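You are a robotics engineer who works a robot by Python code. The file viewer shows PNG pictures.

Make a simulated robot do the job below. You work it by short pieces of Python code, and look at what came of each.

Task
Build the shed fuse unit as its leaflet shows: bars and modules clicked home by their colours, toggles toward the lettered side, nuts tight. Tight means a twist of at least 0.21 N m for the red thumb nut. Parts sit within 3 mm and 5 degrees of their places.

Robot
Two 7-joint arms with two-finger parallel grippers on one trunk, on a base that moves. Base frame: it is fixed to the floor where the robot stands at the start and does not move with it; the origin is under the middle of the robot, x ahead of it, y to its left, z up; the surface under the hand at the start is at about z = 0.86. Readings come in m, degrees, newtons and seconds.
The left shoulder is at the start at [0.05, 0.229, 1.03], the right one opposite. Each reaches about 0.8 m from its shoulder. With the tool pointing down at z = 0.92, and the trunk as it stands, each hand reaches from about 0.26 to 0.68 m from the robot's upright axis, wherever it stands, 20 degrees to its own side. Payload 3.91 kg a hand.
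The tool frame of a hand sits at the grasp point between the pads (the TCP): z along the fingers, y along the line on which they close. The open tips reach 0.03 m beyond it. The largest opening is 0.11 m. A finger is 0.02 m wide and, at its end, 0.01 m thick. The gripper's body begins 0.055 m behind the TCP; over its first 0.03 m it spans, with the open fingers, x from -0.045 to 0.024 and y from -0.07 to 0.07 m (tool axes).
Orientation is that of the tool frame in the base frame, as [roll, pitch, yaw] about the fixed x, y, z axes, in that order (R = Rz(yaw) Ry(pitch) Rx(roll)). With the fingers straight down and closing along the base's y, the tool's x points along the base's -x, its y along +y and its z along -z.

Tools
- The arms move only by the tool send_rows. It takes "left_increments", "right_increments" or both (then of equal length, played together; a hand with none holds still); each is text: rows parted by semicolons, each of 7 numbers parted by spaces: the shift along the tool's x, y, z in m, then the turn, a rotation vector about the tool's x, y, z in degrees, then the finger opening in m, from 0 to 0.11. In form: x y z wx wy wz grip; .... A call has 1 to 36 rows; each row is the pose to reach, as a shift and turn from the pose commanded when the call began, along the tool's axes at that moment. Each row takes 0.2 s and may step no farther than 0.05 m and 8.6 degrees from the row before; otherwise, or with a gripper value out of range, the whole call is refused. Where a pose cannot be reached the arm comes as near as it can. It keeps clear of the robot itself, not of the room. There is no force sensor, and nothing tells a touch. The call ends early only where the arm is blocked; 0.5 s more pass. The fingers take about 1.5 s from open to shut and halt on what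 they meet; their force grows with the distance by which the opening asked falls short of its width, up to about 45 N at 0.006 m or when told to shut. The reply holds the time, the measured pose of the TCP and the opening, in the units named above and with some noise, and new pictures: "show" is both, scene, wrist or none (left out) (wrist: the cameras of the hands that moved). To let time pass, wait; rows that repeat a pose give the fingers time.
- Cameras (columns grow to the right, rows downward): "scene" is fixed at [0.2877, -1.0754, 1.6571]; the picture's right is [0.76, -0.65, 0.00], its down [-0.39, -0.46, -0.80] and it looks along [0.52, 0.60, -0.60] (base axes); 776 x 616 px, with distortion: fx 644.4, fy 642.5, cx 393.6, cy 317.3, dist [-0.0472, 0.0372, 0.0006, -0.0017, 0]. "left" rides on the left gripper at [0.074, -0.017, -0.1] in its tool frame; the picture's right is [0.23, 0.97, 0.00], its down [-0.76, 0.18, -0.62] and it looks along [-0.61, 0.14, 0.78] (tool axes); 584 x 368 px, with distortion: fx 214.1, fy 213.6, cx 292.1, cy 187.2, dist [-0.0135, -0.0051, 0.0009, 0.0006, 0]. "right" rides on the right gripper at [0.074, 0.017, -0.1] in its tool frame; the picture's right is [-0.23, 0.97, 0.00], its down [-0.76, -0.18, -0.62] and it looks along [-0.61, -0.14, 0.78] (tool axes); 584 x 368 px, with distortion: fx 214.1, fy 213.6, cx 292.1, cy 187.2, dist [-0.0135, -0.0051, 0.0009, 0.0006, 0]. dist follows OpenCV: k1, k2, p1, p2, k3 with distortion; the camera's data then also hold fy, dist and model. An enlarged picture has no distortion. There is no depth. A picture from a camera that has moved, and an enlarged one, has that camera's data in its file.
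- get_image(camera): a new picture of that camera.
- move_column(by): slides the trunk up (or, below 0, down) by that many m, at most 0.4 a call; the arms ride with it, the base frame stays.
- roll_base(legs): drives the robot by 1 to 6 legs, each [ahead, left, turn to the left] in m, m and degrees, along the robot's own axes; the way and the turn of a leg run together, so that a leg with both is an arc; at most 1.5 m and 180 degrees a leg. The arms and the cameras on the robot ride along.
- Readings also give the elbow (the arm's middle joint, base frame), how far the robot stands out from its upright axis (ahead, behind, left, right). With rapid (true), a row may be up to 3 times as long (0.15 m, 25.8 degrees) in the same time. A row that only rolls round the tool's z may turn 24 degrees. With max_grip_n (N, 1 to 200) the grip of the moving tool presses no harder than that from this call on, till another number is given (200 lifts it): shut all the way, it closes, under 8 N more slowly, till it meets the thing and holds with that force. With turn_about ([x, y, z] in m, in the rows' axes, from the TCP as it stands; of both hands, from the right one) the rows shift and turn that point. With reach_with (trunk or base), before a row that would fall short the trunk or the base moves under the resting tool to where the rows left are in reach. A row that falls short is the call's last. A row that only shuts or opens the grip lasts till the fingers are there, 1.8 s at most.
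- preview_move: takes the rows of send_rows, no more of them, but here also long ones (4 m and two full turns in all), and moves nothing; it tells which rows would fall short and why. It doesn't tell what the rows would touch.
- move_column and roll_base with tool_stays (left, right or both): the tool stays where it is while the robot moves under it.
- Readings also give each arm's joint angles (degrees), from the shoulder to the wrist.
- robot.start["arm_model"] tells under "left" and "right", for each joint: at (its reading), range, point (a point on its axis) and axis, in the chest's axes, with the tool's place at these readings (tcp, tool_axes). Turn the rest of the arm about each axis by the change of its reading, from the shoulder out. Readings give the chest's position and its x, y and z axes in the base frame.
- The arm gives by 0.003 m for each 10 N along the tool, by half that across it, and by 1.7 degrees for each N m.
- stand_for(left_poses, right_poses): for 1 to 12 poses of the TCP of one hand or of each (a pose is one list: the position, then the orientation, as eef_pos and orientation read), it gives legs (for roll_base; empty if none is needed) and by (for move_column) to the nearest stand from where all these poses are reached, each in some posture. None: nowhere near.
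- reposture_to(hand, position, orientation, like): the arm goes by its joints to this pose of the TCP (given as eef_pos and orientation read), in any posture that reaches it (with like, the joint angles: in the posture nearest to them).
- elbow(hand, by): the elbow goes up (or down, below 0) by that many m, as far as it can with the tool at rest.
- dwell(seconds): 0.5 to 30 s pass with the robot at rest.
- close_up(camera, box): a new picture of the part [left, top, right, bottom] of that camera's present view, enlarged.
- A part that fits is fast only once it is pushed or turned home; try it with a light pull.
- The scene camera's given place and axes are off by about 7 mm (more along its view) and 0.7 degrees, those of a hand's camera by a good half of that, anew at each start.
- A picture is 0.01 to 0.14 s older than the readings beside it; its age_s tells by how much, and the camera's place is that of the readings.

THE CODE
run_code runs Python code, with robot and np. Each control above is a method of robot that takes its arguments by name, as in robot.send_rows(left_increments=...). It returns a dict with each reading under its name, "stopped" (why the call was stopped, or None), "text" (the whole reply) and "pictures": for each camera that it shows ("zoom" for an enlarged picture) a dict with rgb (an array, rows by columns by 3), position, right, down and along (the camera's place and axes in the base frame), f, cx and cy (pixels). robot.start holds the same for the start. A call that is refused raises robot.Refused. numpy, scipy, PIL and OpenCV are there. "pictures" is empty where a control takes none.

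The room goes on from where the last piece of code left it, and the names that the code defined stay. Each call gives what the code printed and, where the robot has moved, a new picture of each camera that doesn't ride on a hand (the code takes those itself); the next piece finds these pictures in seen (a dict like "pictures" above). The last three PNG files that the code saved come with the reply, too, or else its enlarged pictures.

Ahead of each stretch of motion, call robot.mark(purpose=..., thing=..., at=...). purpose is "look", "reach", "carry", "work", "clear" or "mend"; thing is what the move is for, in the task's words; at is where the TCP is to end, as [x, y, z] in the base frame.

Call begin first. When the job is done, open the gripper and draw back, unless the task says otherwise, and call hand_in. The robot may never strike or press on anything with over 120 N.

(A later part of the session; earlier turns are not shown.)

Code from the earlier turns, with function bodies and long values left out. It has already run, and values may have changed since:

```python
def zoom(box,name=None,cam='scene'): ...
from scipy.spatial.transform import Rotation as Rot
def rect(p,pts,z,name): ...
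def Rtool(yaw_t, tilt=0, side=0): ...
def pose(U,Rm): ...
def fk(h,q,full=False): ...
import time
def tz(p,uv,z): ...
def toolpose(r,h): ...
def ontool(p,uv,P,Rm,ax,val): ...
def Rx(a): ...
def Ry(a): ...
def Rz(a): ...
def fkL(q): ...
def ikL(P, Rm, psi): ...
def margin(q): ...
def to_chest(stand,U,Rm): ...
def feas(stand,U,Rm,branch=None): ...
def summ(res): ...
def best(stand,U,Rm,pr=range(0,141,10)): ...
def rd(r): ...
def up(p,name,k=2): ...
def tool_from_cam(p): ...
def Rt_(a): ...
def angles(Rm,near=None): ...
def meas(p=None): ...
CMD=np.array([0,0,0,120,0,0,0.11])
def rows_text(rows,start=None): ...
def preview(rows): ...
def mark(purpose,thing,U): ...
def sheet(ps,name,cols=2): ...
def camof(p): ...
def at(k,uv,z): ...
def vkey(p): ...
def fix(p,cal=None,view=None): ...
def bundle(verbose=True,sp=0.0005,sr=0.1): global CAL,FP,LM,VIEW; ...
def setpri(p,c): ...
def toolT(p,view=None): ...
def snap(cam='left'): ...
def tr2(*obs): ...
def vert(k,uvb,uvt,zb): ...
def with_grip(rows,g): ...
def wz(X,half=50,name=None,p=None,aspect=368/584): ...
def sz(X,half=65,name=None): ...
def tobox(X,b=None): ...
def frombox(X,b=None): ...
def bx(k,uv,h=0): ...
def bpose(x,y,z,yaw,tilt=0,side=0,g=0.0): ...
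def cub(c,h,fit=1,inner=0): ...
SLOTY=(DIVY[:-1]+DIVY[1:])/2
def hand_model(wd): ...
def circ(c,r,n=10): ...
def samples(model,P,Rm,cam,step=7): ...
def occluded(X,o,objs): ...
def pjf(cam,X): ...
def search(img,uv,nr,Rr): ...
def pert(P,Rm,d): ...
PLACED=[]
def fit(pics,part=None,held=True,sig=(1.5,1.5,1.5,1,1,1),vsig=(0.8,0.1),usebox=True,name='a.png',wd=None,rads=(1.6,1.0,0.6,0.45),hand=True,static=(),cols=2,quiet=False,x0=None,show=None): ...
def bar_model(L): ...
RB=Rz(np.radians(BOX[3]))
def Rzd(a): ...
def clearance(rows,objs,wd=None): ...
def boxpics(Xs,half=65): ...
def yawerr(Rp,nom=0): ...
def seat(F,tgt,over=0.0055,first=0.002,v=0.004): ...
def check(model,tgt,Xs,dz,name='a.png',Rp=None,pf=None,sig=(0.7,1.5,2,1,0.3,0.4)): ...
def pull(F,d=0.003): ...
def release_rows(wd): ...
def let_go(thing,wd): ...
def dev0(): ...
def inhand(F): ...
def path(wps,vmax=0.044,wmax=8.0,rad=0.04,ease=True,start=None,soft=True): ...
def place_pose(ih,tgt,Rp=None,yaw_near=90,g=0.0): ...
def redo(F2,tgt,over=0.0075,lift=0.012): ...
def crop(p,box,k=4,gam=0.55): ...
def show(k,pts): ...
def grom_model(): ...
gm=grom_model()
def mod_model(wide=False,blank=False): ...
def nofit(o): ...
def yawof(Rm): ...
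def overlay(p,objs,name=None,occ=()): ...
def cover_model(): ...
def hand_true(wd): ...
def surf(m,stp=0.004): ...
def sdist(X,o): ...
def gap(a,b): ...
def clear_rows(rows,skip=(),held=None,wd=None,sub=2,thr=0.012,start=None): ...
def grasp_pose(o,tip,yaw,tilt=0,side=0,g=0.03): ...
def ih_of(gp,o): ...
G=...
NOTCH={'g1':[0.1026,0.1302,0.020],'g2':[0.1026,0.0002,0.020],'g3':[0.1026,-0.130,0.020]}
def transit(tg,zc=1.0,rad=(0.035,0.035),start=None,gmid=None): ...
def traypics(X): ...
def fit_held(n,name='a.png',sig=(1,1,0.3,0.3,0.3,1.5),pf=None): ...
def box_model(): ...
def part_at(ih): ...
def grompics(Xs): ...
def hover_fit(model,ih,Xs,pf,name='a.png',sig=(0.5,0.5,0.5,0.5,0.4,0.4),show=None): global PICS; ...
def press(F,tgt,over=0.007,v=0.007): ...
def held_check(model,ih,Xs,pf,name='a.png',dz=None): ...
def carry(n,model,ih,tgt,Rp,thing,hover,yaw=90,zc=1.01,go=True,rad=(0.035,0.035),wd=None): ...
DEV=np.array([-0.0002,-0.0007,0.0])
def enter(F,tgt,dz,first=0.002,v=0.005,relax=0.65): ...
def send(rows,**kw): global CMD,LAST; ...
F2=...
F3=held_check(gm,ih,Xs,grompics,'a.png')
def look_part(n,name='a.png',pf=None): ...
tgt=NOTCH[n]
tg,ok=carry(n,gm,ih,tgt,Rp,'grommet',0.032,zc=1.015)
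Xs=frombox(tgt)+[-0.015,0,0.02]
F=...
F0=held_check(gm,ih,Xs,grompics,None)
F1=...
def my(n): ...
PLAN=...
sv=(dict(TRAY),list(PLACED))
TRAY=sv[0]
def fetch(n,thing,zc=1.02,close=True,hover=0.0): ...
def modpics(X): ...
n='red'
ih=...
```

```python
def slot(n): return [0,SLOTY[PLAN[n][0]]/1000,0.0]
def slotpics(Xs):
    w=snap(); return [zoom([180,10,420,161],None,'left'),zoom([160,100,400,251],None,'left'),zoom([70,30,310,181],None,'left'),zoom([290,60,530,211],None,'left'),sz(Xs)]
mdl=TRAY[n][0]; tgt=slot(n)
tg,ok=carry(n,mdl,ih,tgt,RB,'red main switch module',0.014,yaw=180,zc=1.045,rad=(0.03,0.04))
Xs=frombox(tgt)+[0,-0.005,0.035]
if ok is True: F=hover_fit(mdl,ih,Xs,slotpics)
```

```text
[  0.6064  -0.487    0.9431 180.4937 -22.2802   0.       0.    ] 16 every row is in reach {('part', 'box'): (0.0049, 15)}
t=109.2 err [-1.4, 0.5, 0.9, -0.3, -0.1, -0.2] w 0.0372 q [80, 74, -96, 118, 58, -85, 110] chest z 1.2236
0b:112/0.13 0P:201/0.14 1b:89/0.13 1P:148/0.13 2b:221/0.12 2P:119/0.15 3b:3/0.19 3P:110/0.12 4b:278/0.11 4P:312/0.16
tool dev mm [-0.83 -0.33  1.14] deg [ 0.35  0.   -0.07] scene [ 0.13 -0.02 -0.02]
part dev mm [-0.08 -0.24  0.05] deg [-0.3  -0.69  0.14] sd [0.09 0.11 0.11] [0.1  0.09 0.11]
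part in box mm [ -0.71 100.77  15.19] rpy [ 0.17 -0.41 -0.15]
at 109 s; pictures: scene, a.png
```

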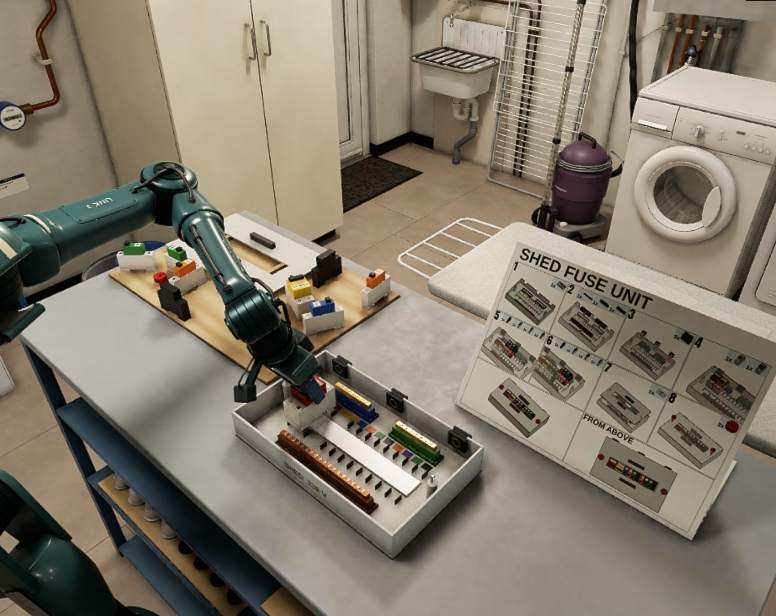

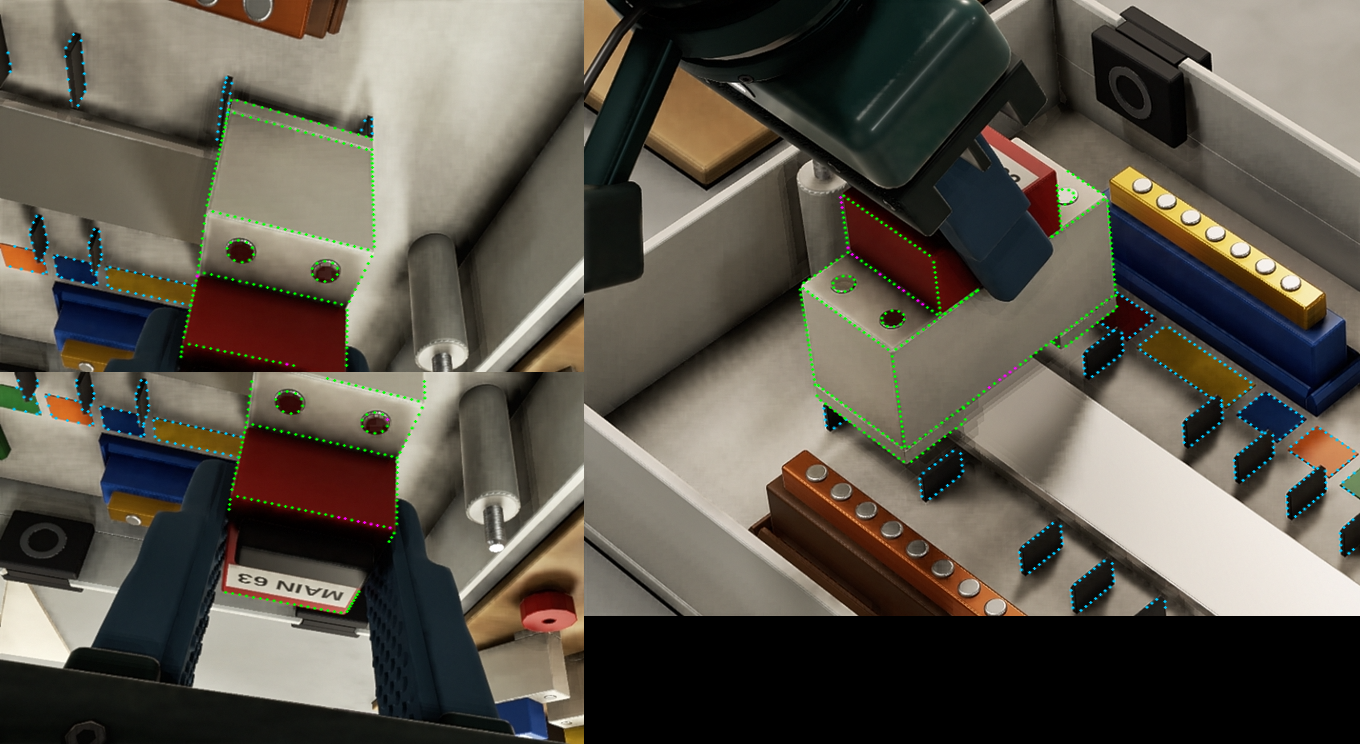

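```python
def install(F,mdl,tgt,Xs,thing,pf=None,over=0.008,zin=0.003,relax=0.35):
    pf=pf or slotpics; global F0,F1,F2,ih
    mark('work',thing,CMD[:3]-[0,0,tobox(F[0])[2]-tgt[2]]); ih=inhand(F)
    enter(F,tgt,tobox(F[0])[2]-zin,relax=relax); F0=held_check(mdl,ih,Xs,pf,'a.png')
    if tobox(F0[0])[2]>zin+0.002: print('NOT IN'); return False
    press(F0,tgt,over); F1=held_check(mdl,ih,Xs,pf,'a.png')
    if tobox(F1[0])[2]>0.0012: print('NOT DOWN'); return False
    pull(F1,0.0038); F2=held_check(mdl,ih,Xs,pf,'a.png')
    rise=tobox(F2[0])[2]-tobox(F1[0])[2]; print('RISE mm',round(rise*1000,2),'pull mm',round((CMD[2]-F2[2][2])*1000,2)); return rise<0.0004
ok=install(F,mdl,tgt,Xs,'red main switch module'); print(ok)
```

```text
corr [ 0.49 -0.44] 0.11
t=110.6 err [-1.2, 0.8, -0.2, -0.4, -0.1, -0.3] w 0.0372 q [78, 73, -97, 117, 57, -83, 111] chest z 1.2236
0b:105/0.15 0P:202/0.15 1b:94/0.13 1P:150/0.13 2b:229/0.11 2P:118/0.13 3b:5/0.29 3P:111/0.16 4b:268/0.11 4P:295/0.15
tool dev mm [-1.11 -0.63  1.05] deg [ 0.43  0.   -0.16] scene [ 0.09 -0.01 -0.08]
part dev mm [ 0.03 -0.02  0.11] deg [ 0.03 -0.13 -0.08] sd [0.09 0.12 0.12] [0.11 0.09 0.11]
part in box mm [ -0.48 100.13   3.01] rpy [ 0.29 -0.54 -0.23]
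t=111.6 err [-0.8, 0.2, 7.5, -0.3, -0.1, 0.2] w 0.0372 q [78, 73, -96, 117, 57, -83, 111] chest z 1.2231
0b:101/0.09 0P:201/0.13 1b:89/0.10 1P:150/0.12 2b:223/0.09 2P:119/0.09 3b:5/0.11 3P:112/0.18 4b:267/0.10 4P:282/0.14
tool dev mm [-0.59 -0.27  8.2 ] deg [ 0.04 -0.02 -0.17] scene [ 0.09 -0.02 -0.03]
part dev mm [-0.18 -0.06  0.11] deg [ 0.    0.02 -0.09] sd [0.09 0.11 0.11] [0.1  0.09 0.11]
part in box mm [-0.13 99.94  0.21] rpy [-0.14 -0.41 -0.24]
t=112.9 err [0.3, -0.1, 0.2, -0.3, -0.1, -0.1] w 0.0372 q [78, 73, -96, 117, 57, -84, 111] chest z 1.224
0b:103/0.08 0P:200/0.16 1b:94/0.11 1P:149/0.13 2b:224/0.09 2P:118/0.11 3b:6/0.03 3P:110/0.17 4b:268/0.10 4P:292/0.17
tool dev mm [-0.8  -1.09  2.16] deg [ 0.37 -0.12 -0.12] scene [ 0.09 -0.03 -0.01]
part dev mm [-0.06  0.2  -0.07] deg [0.18 0.07 0.14] sd [0.09 0.11 0.11] [0.1  0.09 0.11]
part in box mm [-0.1  99.81  6.  ] rpy [ 0.37 -0.46  0.04]
RISE mm 5.8 pull mm -2.16
False
at 113 s; pictures: scene, a.png
```

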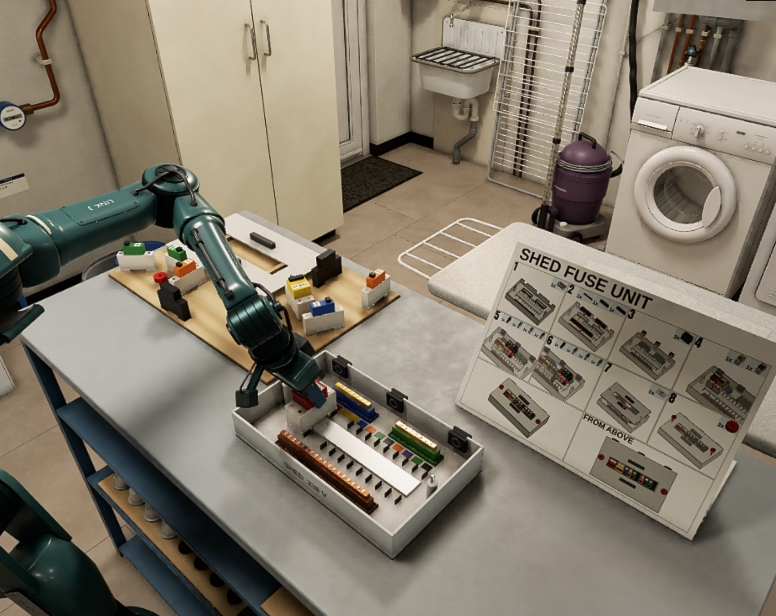

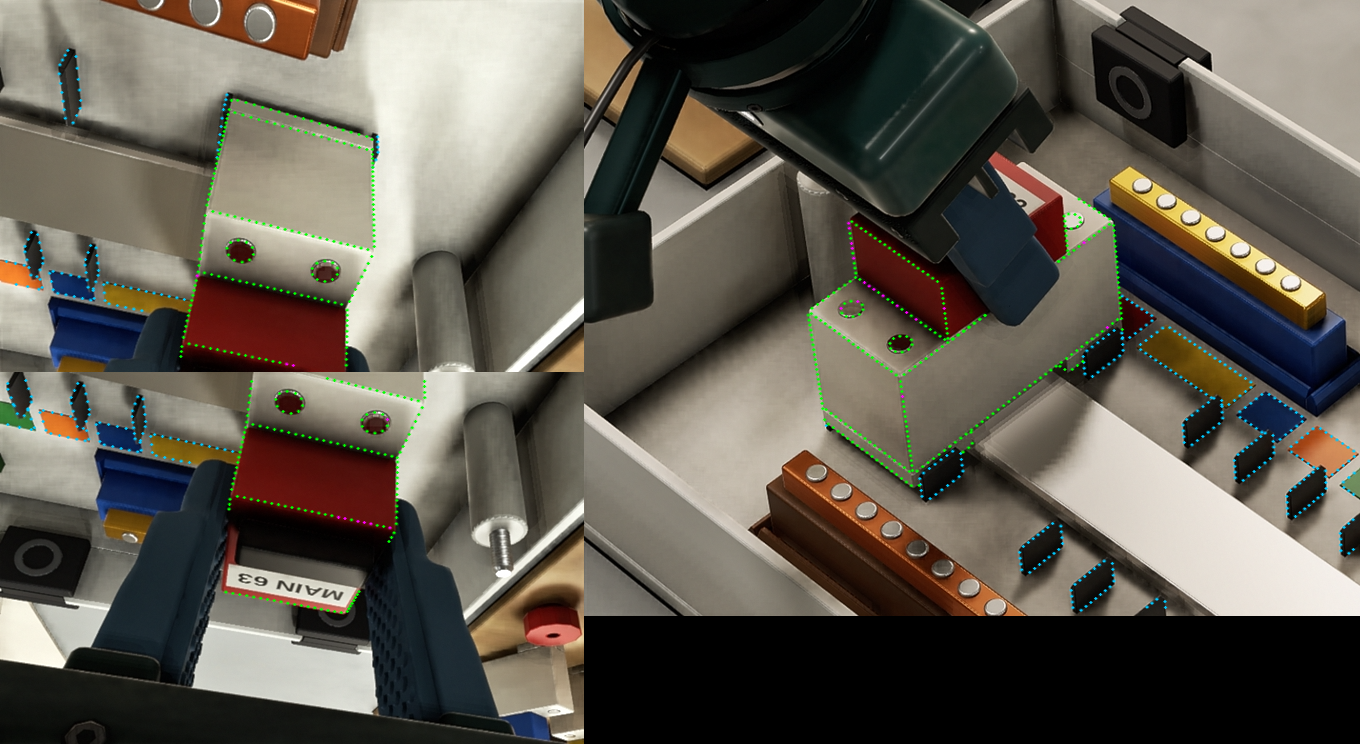

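```python
def again(mdl,tgt,Xs,thing,over=0.011,pf=None,lift=0.013):
    pf=pf or slotpics; global F1,F2
    mark('mend',thing,CMD[:3]-[0,0,tobox(F2[0])[2]-tgt[2]])
    zseat=F1[2][2]; a=CMD.copy(); a[2]=zseat+lift; m=a.copy(); m[2]=zseat+0.001; b=a.copy(); b[2]=zseat-over
    send(np.vstack([path([a],vmax=0.008),path([b],vmax=0.005,start=a)])); F1=held_check(mdl,ih,Xs,pf,'a.png')
    if tobox(F1[0])[2]>0.0012+tgt[2]: print('NOT DOWN'); return False
    mark('work',thing,F1[2])
    pull(F1,0.0038); F2=held_check(mdl,ih,Xs,pf,'a.png')
    rise=tobox(F2[0])[2]-tobox(F1[0])[2]; print('RISE mm',round(rise*1000,2),'pull mm',round((CMD[2]-F2[2][2])*1000,2)); return rise<0.0004
ok=again(mdl,tgt,Xs,'red main switch module',0.0115); print(ok)
```

```text
t=115.1 err [0.0, 1.9, 10.6, -0.3, -0.2, -0.0] w 0.0372 q [77, 73, -96, 117, 57, -83, 111] chest z 1.2244
0b:102/0.11 0P:202/0.12 1b:88/0.11 1P:151/0.13 2b:221/0.09 2P:119/0.09 3b:5/0.07 3P:113/0.18 4b:267/0.10 4P:279/0.16
tool dev mm [-0.57 -0.32 11.54] deg [ 0.17 -0.04 -0.15] scene [ 0.1  -0.   -0.04]
part dev mm [-0.22 -0.16  0.06] deg [-0.15  0.07 -0.09] sd [0.09 0.11 0.11] [0.1  0.09 0.11]
part in box mm [-0.13 99.97  0.2 ] rpy [-0.16 -0.38 -0.21]
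t=116.3 err [0.1, 0.2, 1.7, -0.4, -0.1, -0.6] w 0.0372 q [80, 73, -98, 117, 58, -84, 111] chest z 1.2231
0b:104/0.09 0P:202/0.17 1b:93/0.11 1P:147/0.17 2b:225/0.09 2P:117/0.13 3b:6/0.05 3P:113/0.19 4b:271/0.11 4P:297/0.15
tool dev mm [-0.4  -1.34  1.72] deg [ 0.63 -0.08 -0.06] scene [ 0.12  0.   -0.01]
part dev mm [-0.08  0.1  -0.15] deg [0.03 0.1  0.14] sd [0.09 0.11 0.11] [0.1  0.09 0.11]
part in box mm [ 0.23 99.82  5.52] rpy [ 0.48 -0.39  0.1 ]
RISE mm 5.32 pull mm -1.72
False
at 116 s; pictures: scene, a.png
```

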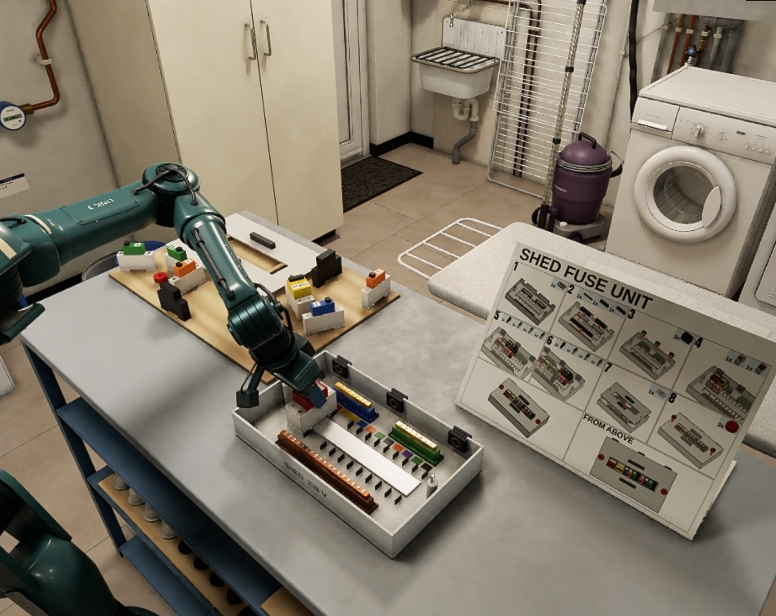

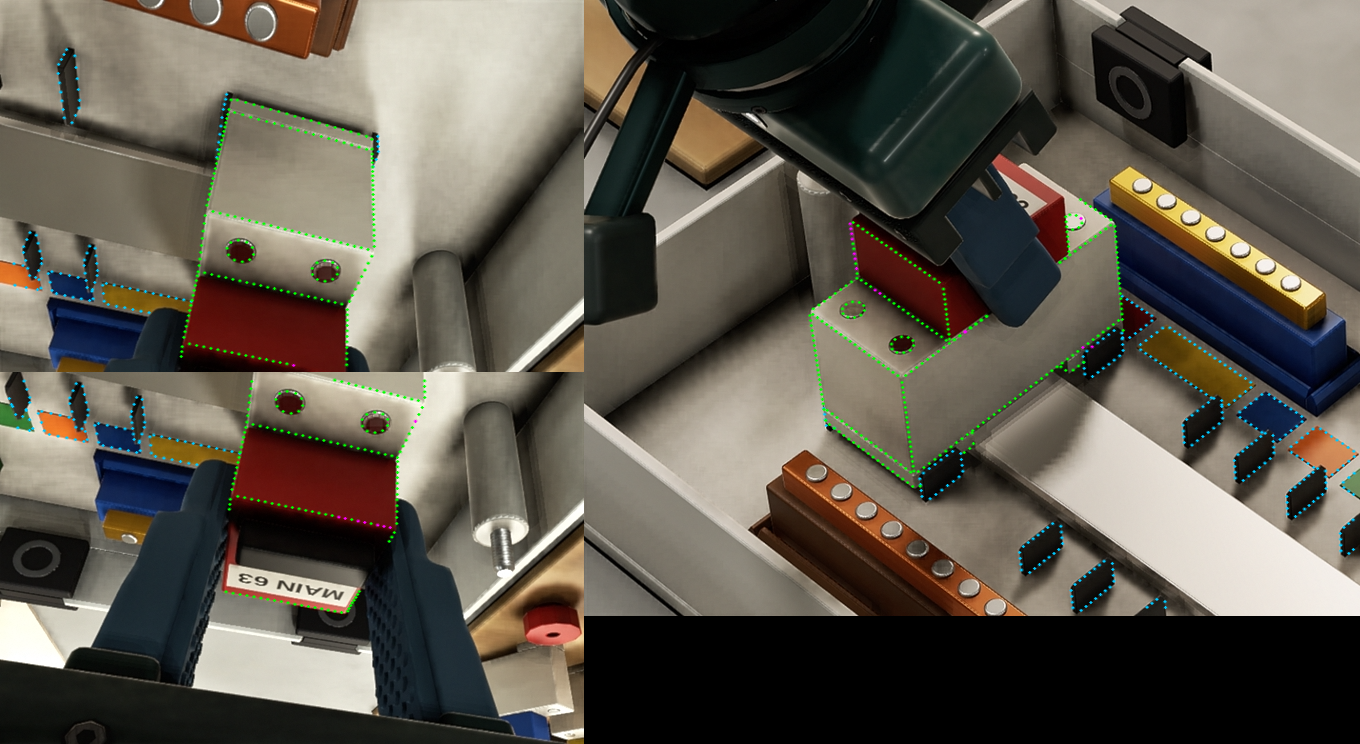

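```python
def soft_to(z):
    a=CMD.copy(); d=z-CMD[2]; rows=[]
    for f in (0.35,0.7,0.92,1.0): b=a.copy(); b[2]+=f*d; rows.append(b)
    return send(rows)
def light_pull(mdl,Xs,pf,free,eff=0.0018):
    global F2
    soft_to(F1[2][2]+eff-free); F2=held_check(mdl,ih,Xs,pf,'a.png')
    rise=tobox(F2[0])[2]-tobox(F1[0])[2]; print('RISE mm',round(rise*1000,2),'hand rise',round((F2[2][2]-F1[2][2])*1000,2)); return rise<0.00025
def again(mdl,tgt,Xs,thing,over=0.008,pf=None,lift=0.013,free=0.0,dxy=(0,0)):
    pf=pf or slotpics; global F1,F2
    mark('mend',thing,F1[2])
    zseat=F1[2][2]; a=CMD.copy(); a[:2]+=dxy; a[2]=zseat+lift-free; b=a.copy(); b[2]=zseat-over-free
    send(np.vstack([path([a],vmax=0.008),path([b],vmax=0.005,start=a)])); F1=held_check(mdl,ih,Xs,pf,'a.png')
    if tobox(F1[0])[2]>0.0012+tgt[2]: print('NOT DOWN'); return False
    mark('work',thing,F1[2])
    return light_pull(mdl,Xs,pf,free)
ok=again(mdl,tgt,Xs,'red main switch module',0.008,free=0.0015,dxy=(0,0.0005)); print(ok)
```

```text
t=118.5 err [0.3, 1.1, 9.3, -0.3, -0.2, -0.1] w 0.0372 q [78, 73, -98, 117, 57, -82, 111] chest z 1.2232
0b:102/0.11 0P:201/0.12 1b:88/0.09 1P:149/0.15 2b:222/0.09 2P:119/0.10 3b:5/0.07 3P:113/0.18 4b:267/0.11 4P:279/0.15
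tool dev mm [-0.6  -0.81  9.44] deg [ 0.18 -0.11 -0.15] scene [ 0.07 -0.   -0.07]
part dev mm [-0.25 -0.16  0.03] deg [-0.17  0.12 -0.06] sd [0.09 0.11 0.11] [0.1  0.09 0.11]
part in box mm [-0.11 99.97  0.12] rpy [-0.17 -0.39 -0.19]
t=119.5 err [0.3, 1.1, -0.5, -0.3, -0.1, -0.1] w 0.0372 q [78, 73, -97, 117, 57, -83, 111] chest z 1.2233
0b:102/0.10 0P:201/0.13 1b:88/0.10 1P:152/0.16 2b:224/0.09 2P:118/0.12 3b:5/0.07 3P:110/0.18 4b:267/0.11 4P:282/0.16
tool dev mm [-0.6  -0.85 -0.28] deg [ 0.21 -0.1  -0.15] scene [ 0.08 -0.   -0.05]
part dev mm [-0.19 -0.13 -0.02] deg [-0.16  0.11 -0.01] sd [0.09 0.11 0.11] [0.1  0.09 0.11]
part in box mm [ -0.05 100.01   0.08] rpy [-0.13 -0.4  -0.13]
RISE mm -0.04 hand rise 0.02
True
at 120 s; pictures: scene, a.png
```

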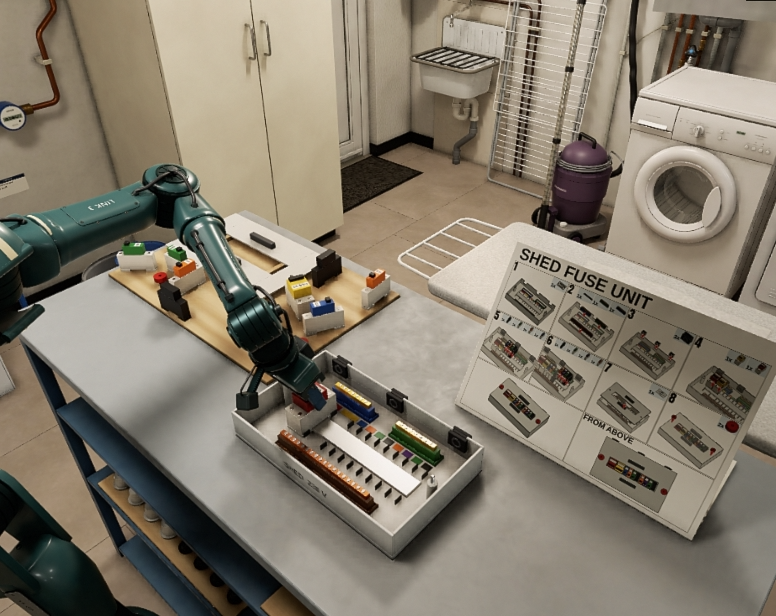

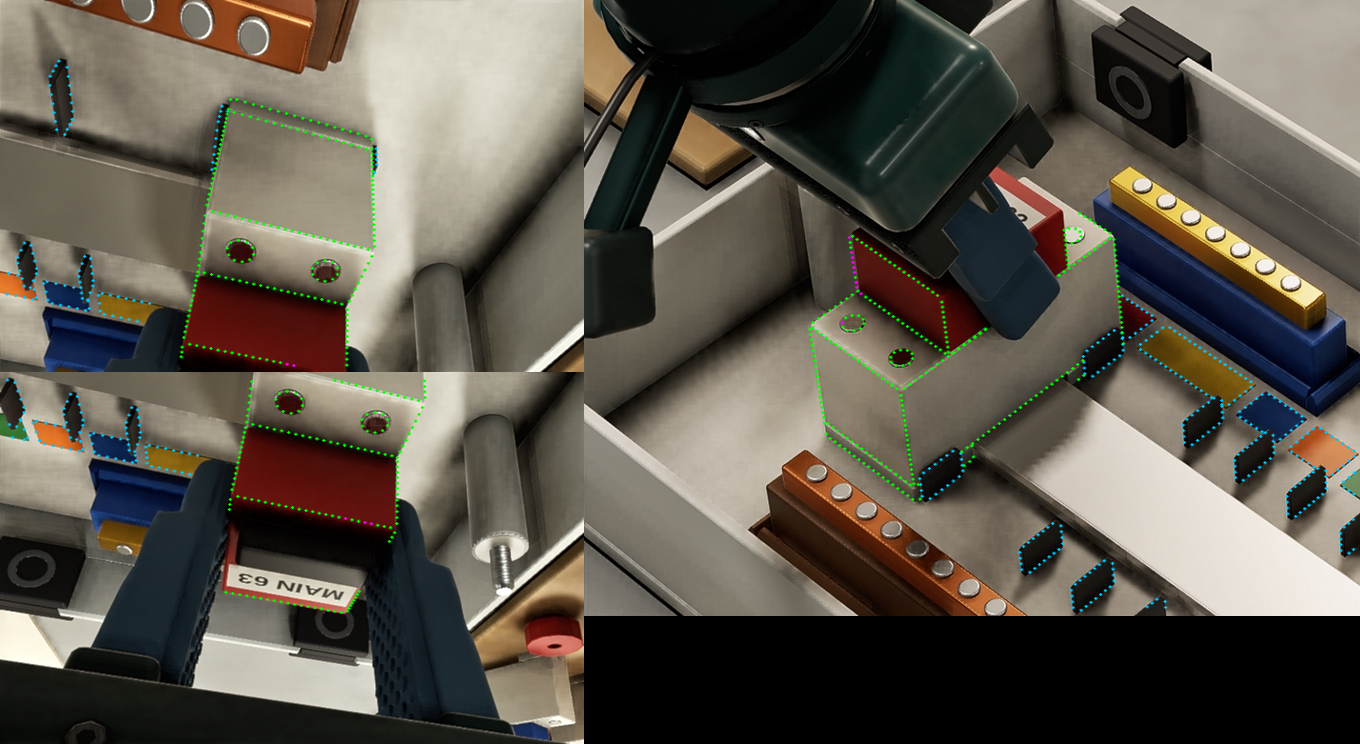

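```python
def release_check(mdl,thing,wd,Xs,pf=None,name='a.png'):
    global F3
    let_go(thing,wd); time.sleep(0.3); pics=(pf or slotpics)(Xs)
    F3=fit(pics,(mdl,F2[0],F2[1]),held=False,sig=(0.5,0.5,0.7,0.5,0.5,0.5),vsig=(2,0.2),rads=(2.5,1.5,1,0.6,0.45),x0=dev0()*0.8+[0,-0.0005,0],name=name)
    print('SPRING mm',((F3[2]-F2[2])*1000).round(2))
release_check(mdl,'red main switch module',0.048,Xs)
```

```text
t=120.1 err [0.6, -0.3, 0.7, -0.2, -0.2, 0.1] w 0.0483 q [78, 73, -97, 117, 57, -83, 111] chest z 1.2235
0b:106/0.14 0P:204/0.12 1b:94/0.13 1P:180/0.10 2b:226/0.09 2P:130/0.08 3b:5/0.22 3P:125/0.15 4b:267/0.11 4P:282/0.17
tool dev mm [ 0.03 -1.78  1.2 ] deg [ 0.26 -0.16 -0.14] scene [ 0.09 -0.01 -0.05]
part dev mm [-0.1  -0.11 -0.01] deg [-0.29  0.28  0.04] sd [0.1  0.11 0.13] [0.11 0.1  0.1 ]
part in box mm [-0.16 99.9   0.07] rpy [-0.42 -0.12 -0.1 ]
SPRING mm [ 0.64 -0.93  1.48]
at 120 s; pictures: scene, a.png
```

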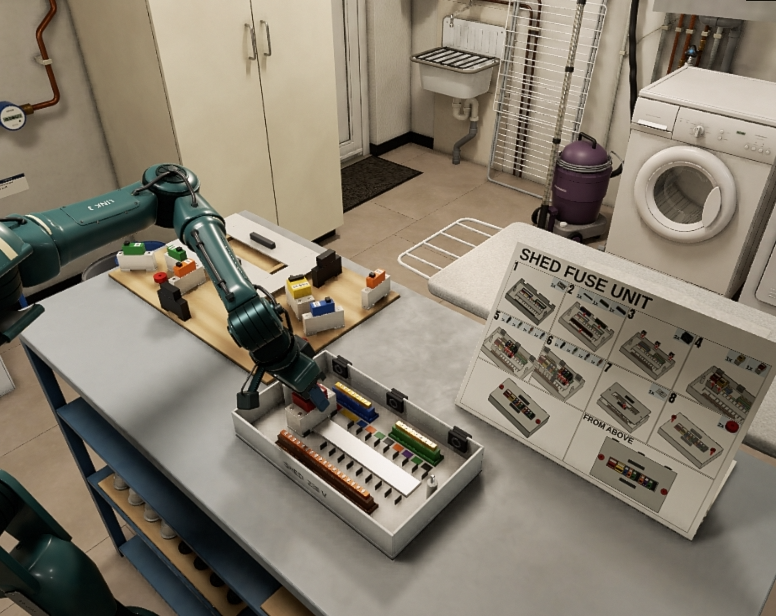

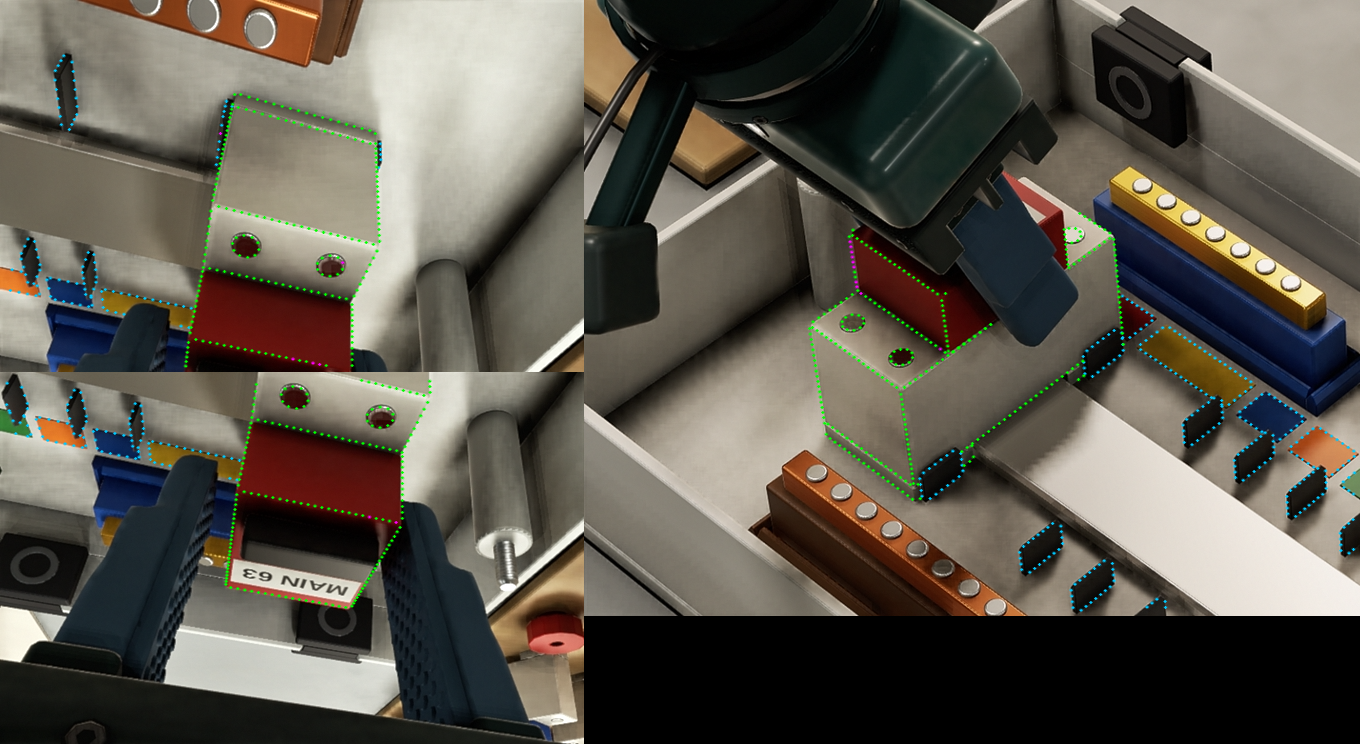

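```python
PLACED.append((mdl,frombox(slot('red')),RB))
g1o=PLACED[5]; tgt=NOTCH['g1']; Xs=frombox(tgt)+[-0.015,0,0.02]
PLACED.pop(5)
Fa=fit([sz(Xs)],g1o,held=False,sig=(0.7,0.7,0.1,0.5,0.5,0.7),name=None,rads=(1.5,1,0.6,0.45))
gp=grasp_pose((gm,Fa[0],RB),(0,0,13.5),90.2,0,0,0.028); gp[:3]-=DEV
G['g1t']=gp; TRAY['g1t']=(gm,Fa[0],RB)
if fetch('g1t','grommet',zc=1.0,close=False):
    TRAY.pop('g1t'); time.sleep(0.5)
    def gfit(P,Rm,name=None): return fit(grompics(Xs),(gm,P,Rm),held=False,sig=(0.7,0.7,1.0,0.7,0.7,0.7),vsig=(1.5,0.15),rads=(2.5,1.5,1,0.6,0.45),x0=dev0()*0.8+[0,-0.0005,0],name=name)
    Fb_=gfit(Fa[0],Fa[1],'b.png')
    send([release_rows(0.0)]); Fc=gfit(Fb_[0],Fb_[1])
    mark('work','grommet',CMD[:3]+[0,0,0.0012]); a=CMD.copy(); a[2]+=0.0006; b=a.copy(); b[2]+=0.0006
    send([a,b]); Fd=gfit(Fc[0],Fc[1],'a.png')
    print('hand',((Fc[2]-Fb_[2])*1000).round(2),((Fd[2]-Fc[2])*1000).round(2),'part',((Fc[0]-Fb_[0])*1000).round(2),((Fd[0]-Fc[0])*1000).round(2))
```

```text
0b:65/0.08 0P:149/0.14
tool dev mm [0. 0. 0.] deg [0. 0. 0.] scene [0.06 0.07 0.02]
part dev mm [0.16 0.44 0.01] deg [-0.14  0.33 -0.43] sd [0.21 0.24 0.1 ] [0.4  0.39 0.35]
part in box mm [102.76 130.74  20.01] rpy [-0.15  0.33 -0.43]
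17 every row is in reach {('hand', 'p5'): (0.0033, 1), ('hand', 'g1t'): (0.0054, 16)}
t=123.8 err [-2.5, 0.6, -0.4, -0.1, 0.1, 0.0] w 0.0284 q [80, 76, -96, 84, 89, -74, -20] chest z 1.2219
0b:54/0.07 0P:230/0.17 1b:66/0.10 1P:193/0.18 2b:74/0.13 2P:186/0.17 3b:65/0.08 3P:100/0.18
tool dev mm [-1.97 -0.66 -0.7 ] deg [ 0.02 -0.07  0.05] scene [0.03 0.1  0.05]
part dev mm [-0.88 -0.41  0.48] deg [ 0.21  1.38 -0.1 ] sd [0.11 0.19 0.21] [0.37 0.21 0.16]
part in box mm [101.88 130.34  20.5 ] rpy [ 0.06  1.71 -0.53]
t=124.3 err [-0.9, 1.3, 0.4, -0.0, 0.2, -0.1] w 0.0167 q [80, 76, -96, 84, 89, -74, -20] chest z 1.2219
0b:61/0.11 0P:167/0.17 1b:73/0.11 1P:140/0.18 2b:99/0.11 2P:134/0.19 3b:65/0.09 3P:71/0.16
tool dev mm [-0.38 -0.59 -0.68] deg [-0.   -0.12  0.07] scene [0.12 0.06 0.09]
part dev mm [ 0.05 -0.01 -0.2 ] deg [0.11 0.42 0.08] sd [0.13 0.19 0.21] [0.4  0.24 0.21]
part in box mm [101.92 130.34  20.3 ] rpy [ 0.18  2.13 -0.45]
t=124.8 err [-0.8, 1.3, -0.8, -0.0, 0.2, -0.0] w 0.0167 q [80, 76, -96, 84, 89, -74, -20] chest z 1.2218
0b:61/0.11 0P:167/0.18 1b:73/0.11 1P:144/0.20 2b:99/0.11 2P:133/0.20 3b:65/0.07 3P:68/0.17
tool dev mm [-0.38 -0.56 -1.94] deg [-0.01 -0.12  0.09] scene [0.08 0.04 0.07]
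part dev mm [ 0.    0.04 -0.12] deg [0.06 0.06 0.04] sd [0.13 0.19 0.21] [0.4  0.24 0.21]
part in box mm [101.92 130.37  20.18] rpy [ 0.24  2.19 -0.41]
hand [1.59 0.07 0.03] [ 0.01  0.03 -0.06] part [ 0.04 -0.01 -0.2 ] [ 0.    0.04 -0.12]
at 125 s; pictures: scene, b.png, a.png
```

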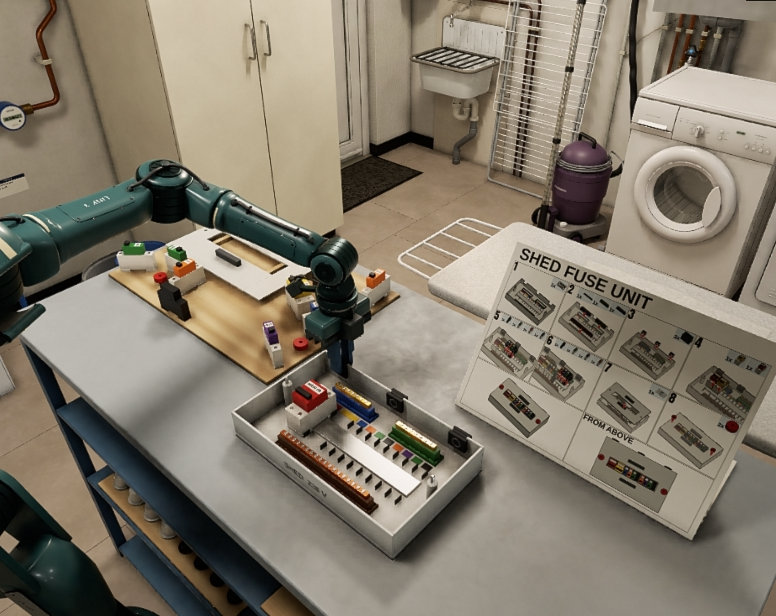

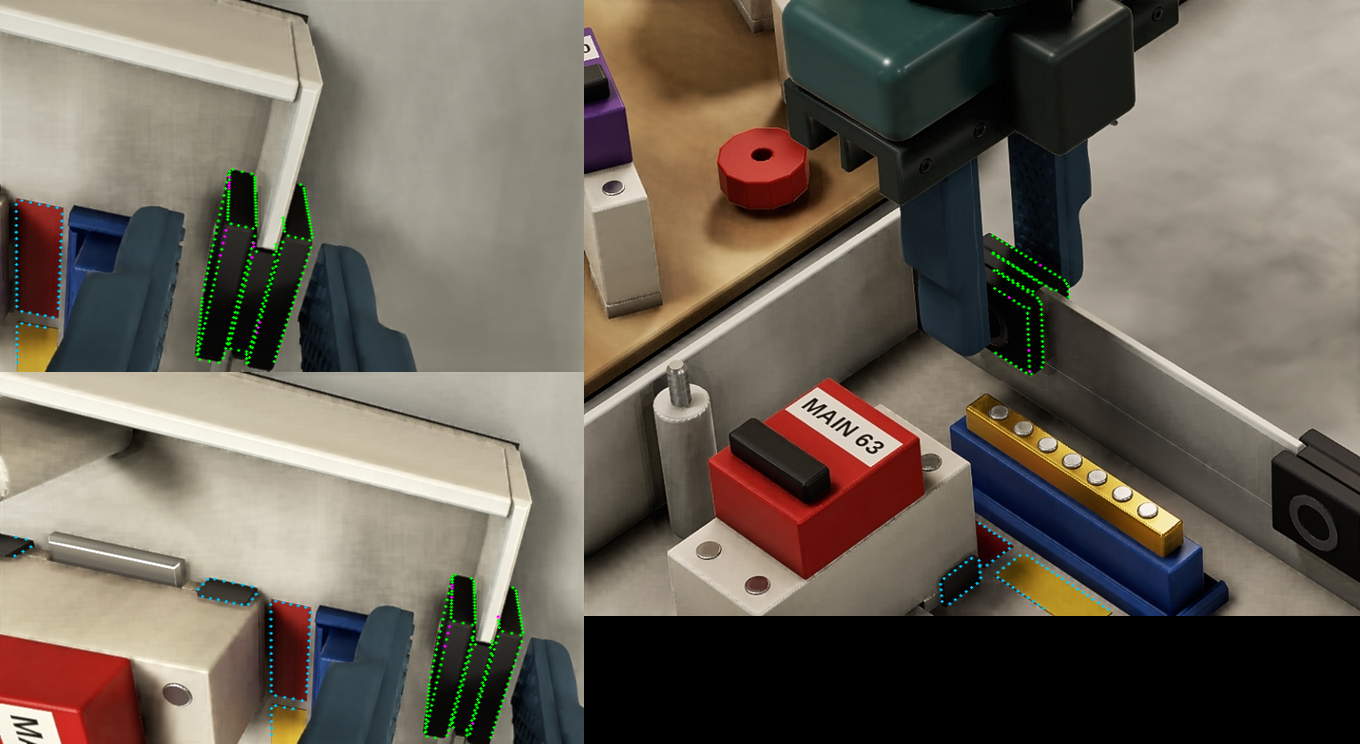

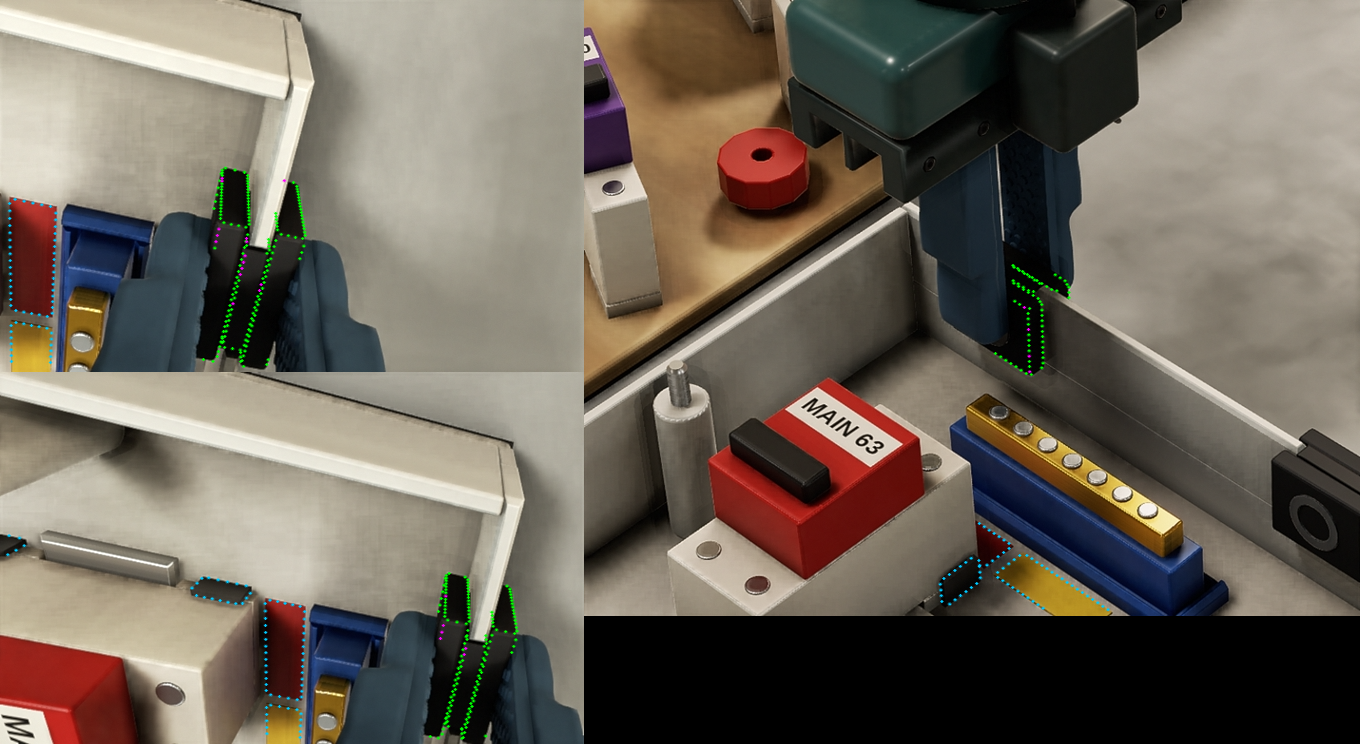

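```python
let_go('grommet',0.028); PLACED.insert(5,g1o)
def gfit(P,Rm,name=None,quiet=True):
    F=fit(grompics(Xs),(gm,P,Rm),held=False,sig=(0.7,0.7,1.0,0.7,0.7,0.7),vsig=(1.5,0.15),rads=(2.5,1.5,1,0.6,0.45),x0=dev0()*0.8+[0,-0.0005,0],name=name,quiet=quiet)
    print('  tool dev',((F[2]-CMD[:3])*1000).round(2),'part',(tobox(F[0]+F[1]@[0,0,0.013])*1000).round(2),Rot.from_matrix(RB.T@F[1]).as_euler('xyz',degrees=True).round(2)); return F
def try_grommet(idx,key,tilt,zc):
    global Xs,tgt,Fb_,Fc,Fd,gsave
    gsave=PLACED.pop(idx); tgt=NOTCH[key]; Xs=frombox(tgt)+[-0.015,0,0.02]
    gp=grasp_pose(gsave,(0,0,13.5) if tilt==0 else (0,-2.5,13.5),90.2,tilt,0,0.028); gp[:3]-=DEV; gp[0]-=0.0004
    G['t']=gp; TRAY['t']=gsave
    ok=fetch('t','grommet',zc=zc,close=False); TRAY.pop('t')
    if not ok: return
    time.sleep(0.5); Fb_=gfit(gsave[1],gsave[2],'b.png')
    send([release_rows(0.0)]); Fc=gfit(Fb_[0],Fb_[1])
    mark('work','grommet',CMD[:3]+[0,0,0.0012]); a=CMD.copy(); a[2]+=0.0006; b=a.copy(); b[2]+=0.0006
    send([a,b]); Fd=gfit(Fc[0],Fc[1],'a.png')
    print('hand',((Fc[2]-Fb_[2])*1000).round(2),((Fd[2]-Fc[2])*1000).round(2),'part',((Fc[0]-Fb_[0])*1000).round(2),((Fd[0]-Fc[0])*1000).round(2))
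try_grommet(3,'g2',0,0.975)
```

```text
t=125.6 err [-1.6, 0.2, -0.1, 0.1, 0.2, -0.0] w 0.0275 q [80, 75, -96, 84, 89, -75, -20] chest z 1.2219
8 every row is in reach {('hand', 'p4'): (0.0052, 0), ('hand', 't'): (0.0054, 7)}
t=127.5 err [-2.5, -0.6, -0.3, -0.0, 0.2, -0.0] w 0.0275 q [81, 52, -95, 60, 91, -78, -20] chest z 1.2202
  tool dev [-1.53 -1.54 -0.14] part [102.79   0.56  33.48] [0.3  1.8  0.15]
t=128.3 err [0.1, -0.3, 0.3, 0.1, 0.2, -0.3] w 0.0166 q [81, 52, -95, 60, 91, -78, -20] chest z 1.2202
  tool dev [ 0.05 -1.57 -0.23] part [102.38   0.52  33.21] [ 0.41  2.07 -0.18]
t=128.8 err [0.0, -0.3, -0.9, 0.1, 0.2, -0.3] w 0.0166 q [81, 52, -95, 60, 91, -78, -20] chest z 1.2202
  tool dev [ 0.05 -1.56 -1.38] part [102.36   0.51  33.25] [ 0.5   2.1  -0.22]
hand [ 1.58 -0.03 -0.09] [0.01 0.01 0.05] part [-0.47 -0.02 -0.27] [-0.02  0.01  0.04]
at 129 s; pictures: scene, b.png, a.png
```

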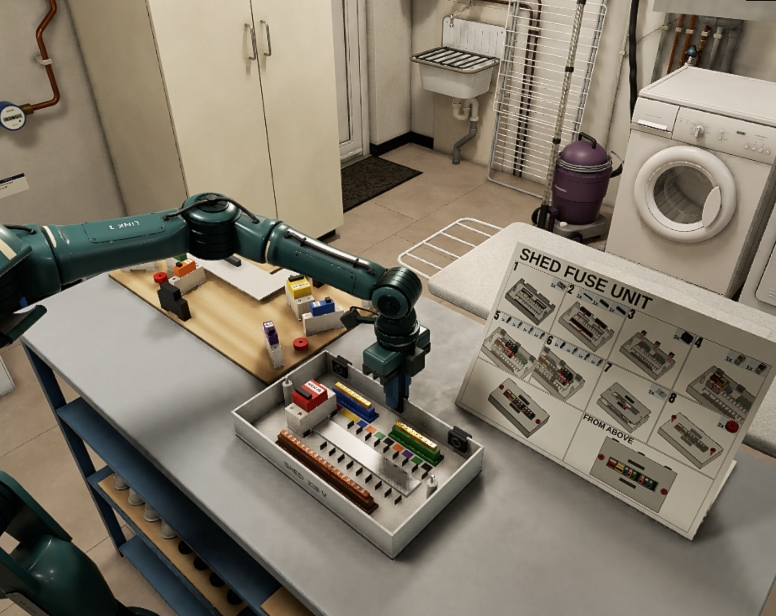

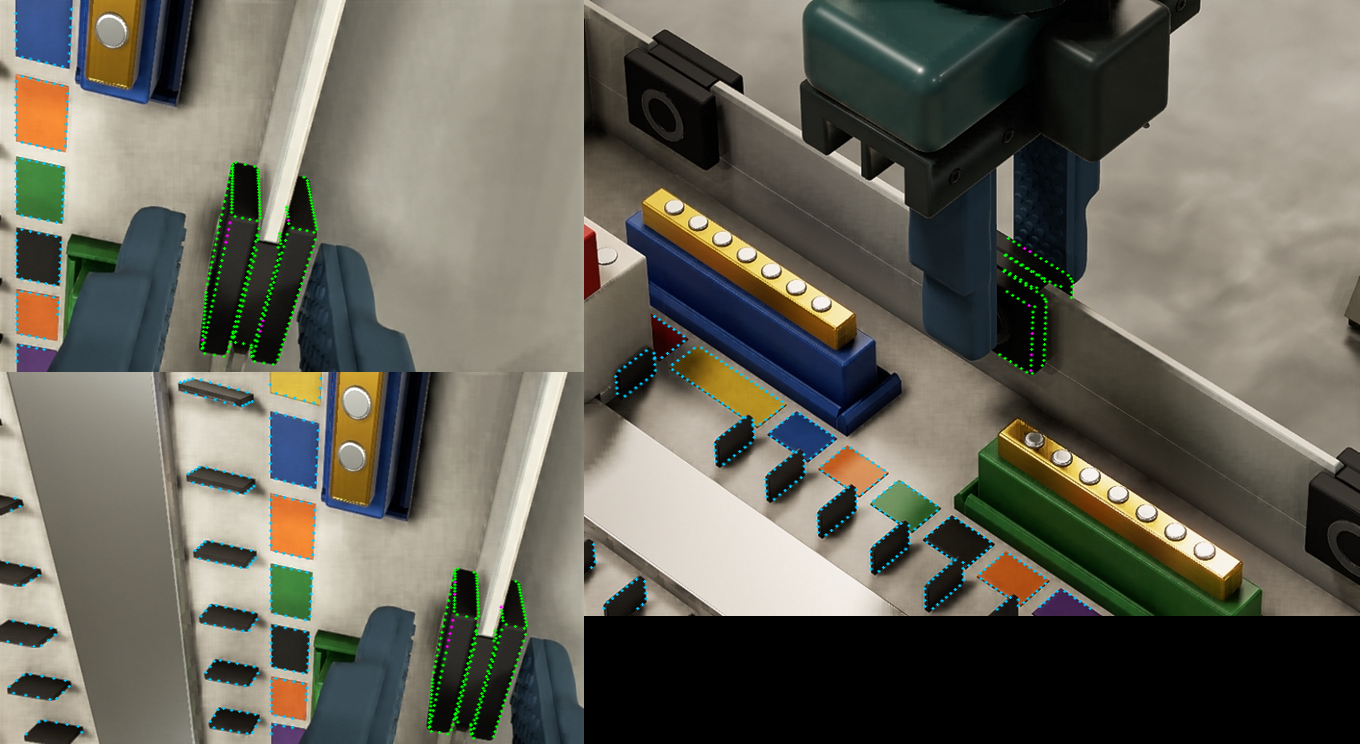

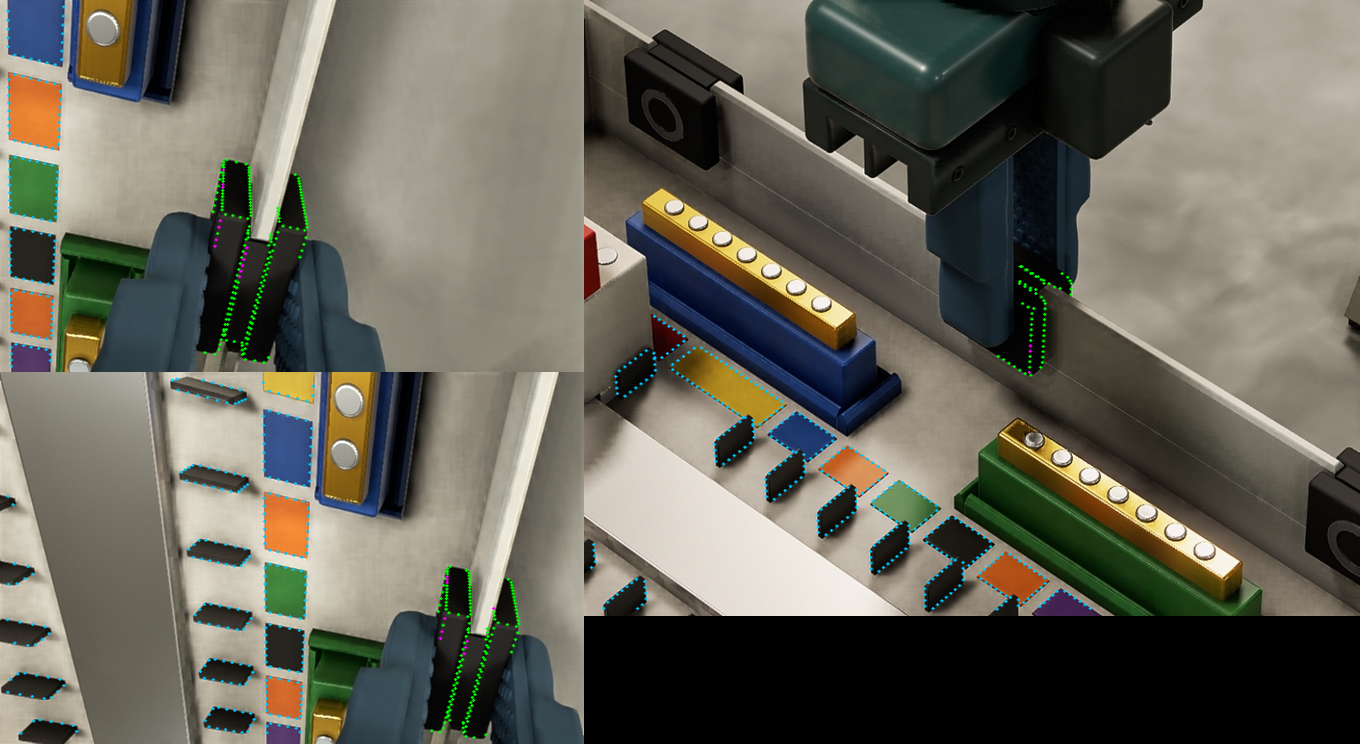

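```python
a=CMD.copy(); a[0]+=0.0016
send(path([a],vmax=0.002)); Fe=gfit(Fd[0],Fd[1],'a.png')
print('hand',((Fe[2]-Fd[2])*1000).round(2),'part',((Fe[0]-Fd[0])*1000).round(2))
```

```text
t=129.5 err [-1.7, 0.5, 0.3, 0.1, 0.3, -0.1] w 0.0166 q [81, 52, -94, 59, 91, -78, -21] chest z 1.2202
  tool dev [-1.55 -1.74 -0.78] part [102.33   0.34  33.8 ] [ 0.58  2.15 -0.26]
hand [ 0.   -0.17  0.6 ] part [-0.04 -0.16  0.55]
at 130 s; pictures: scene, a.png
```

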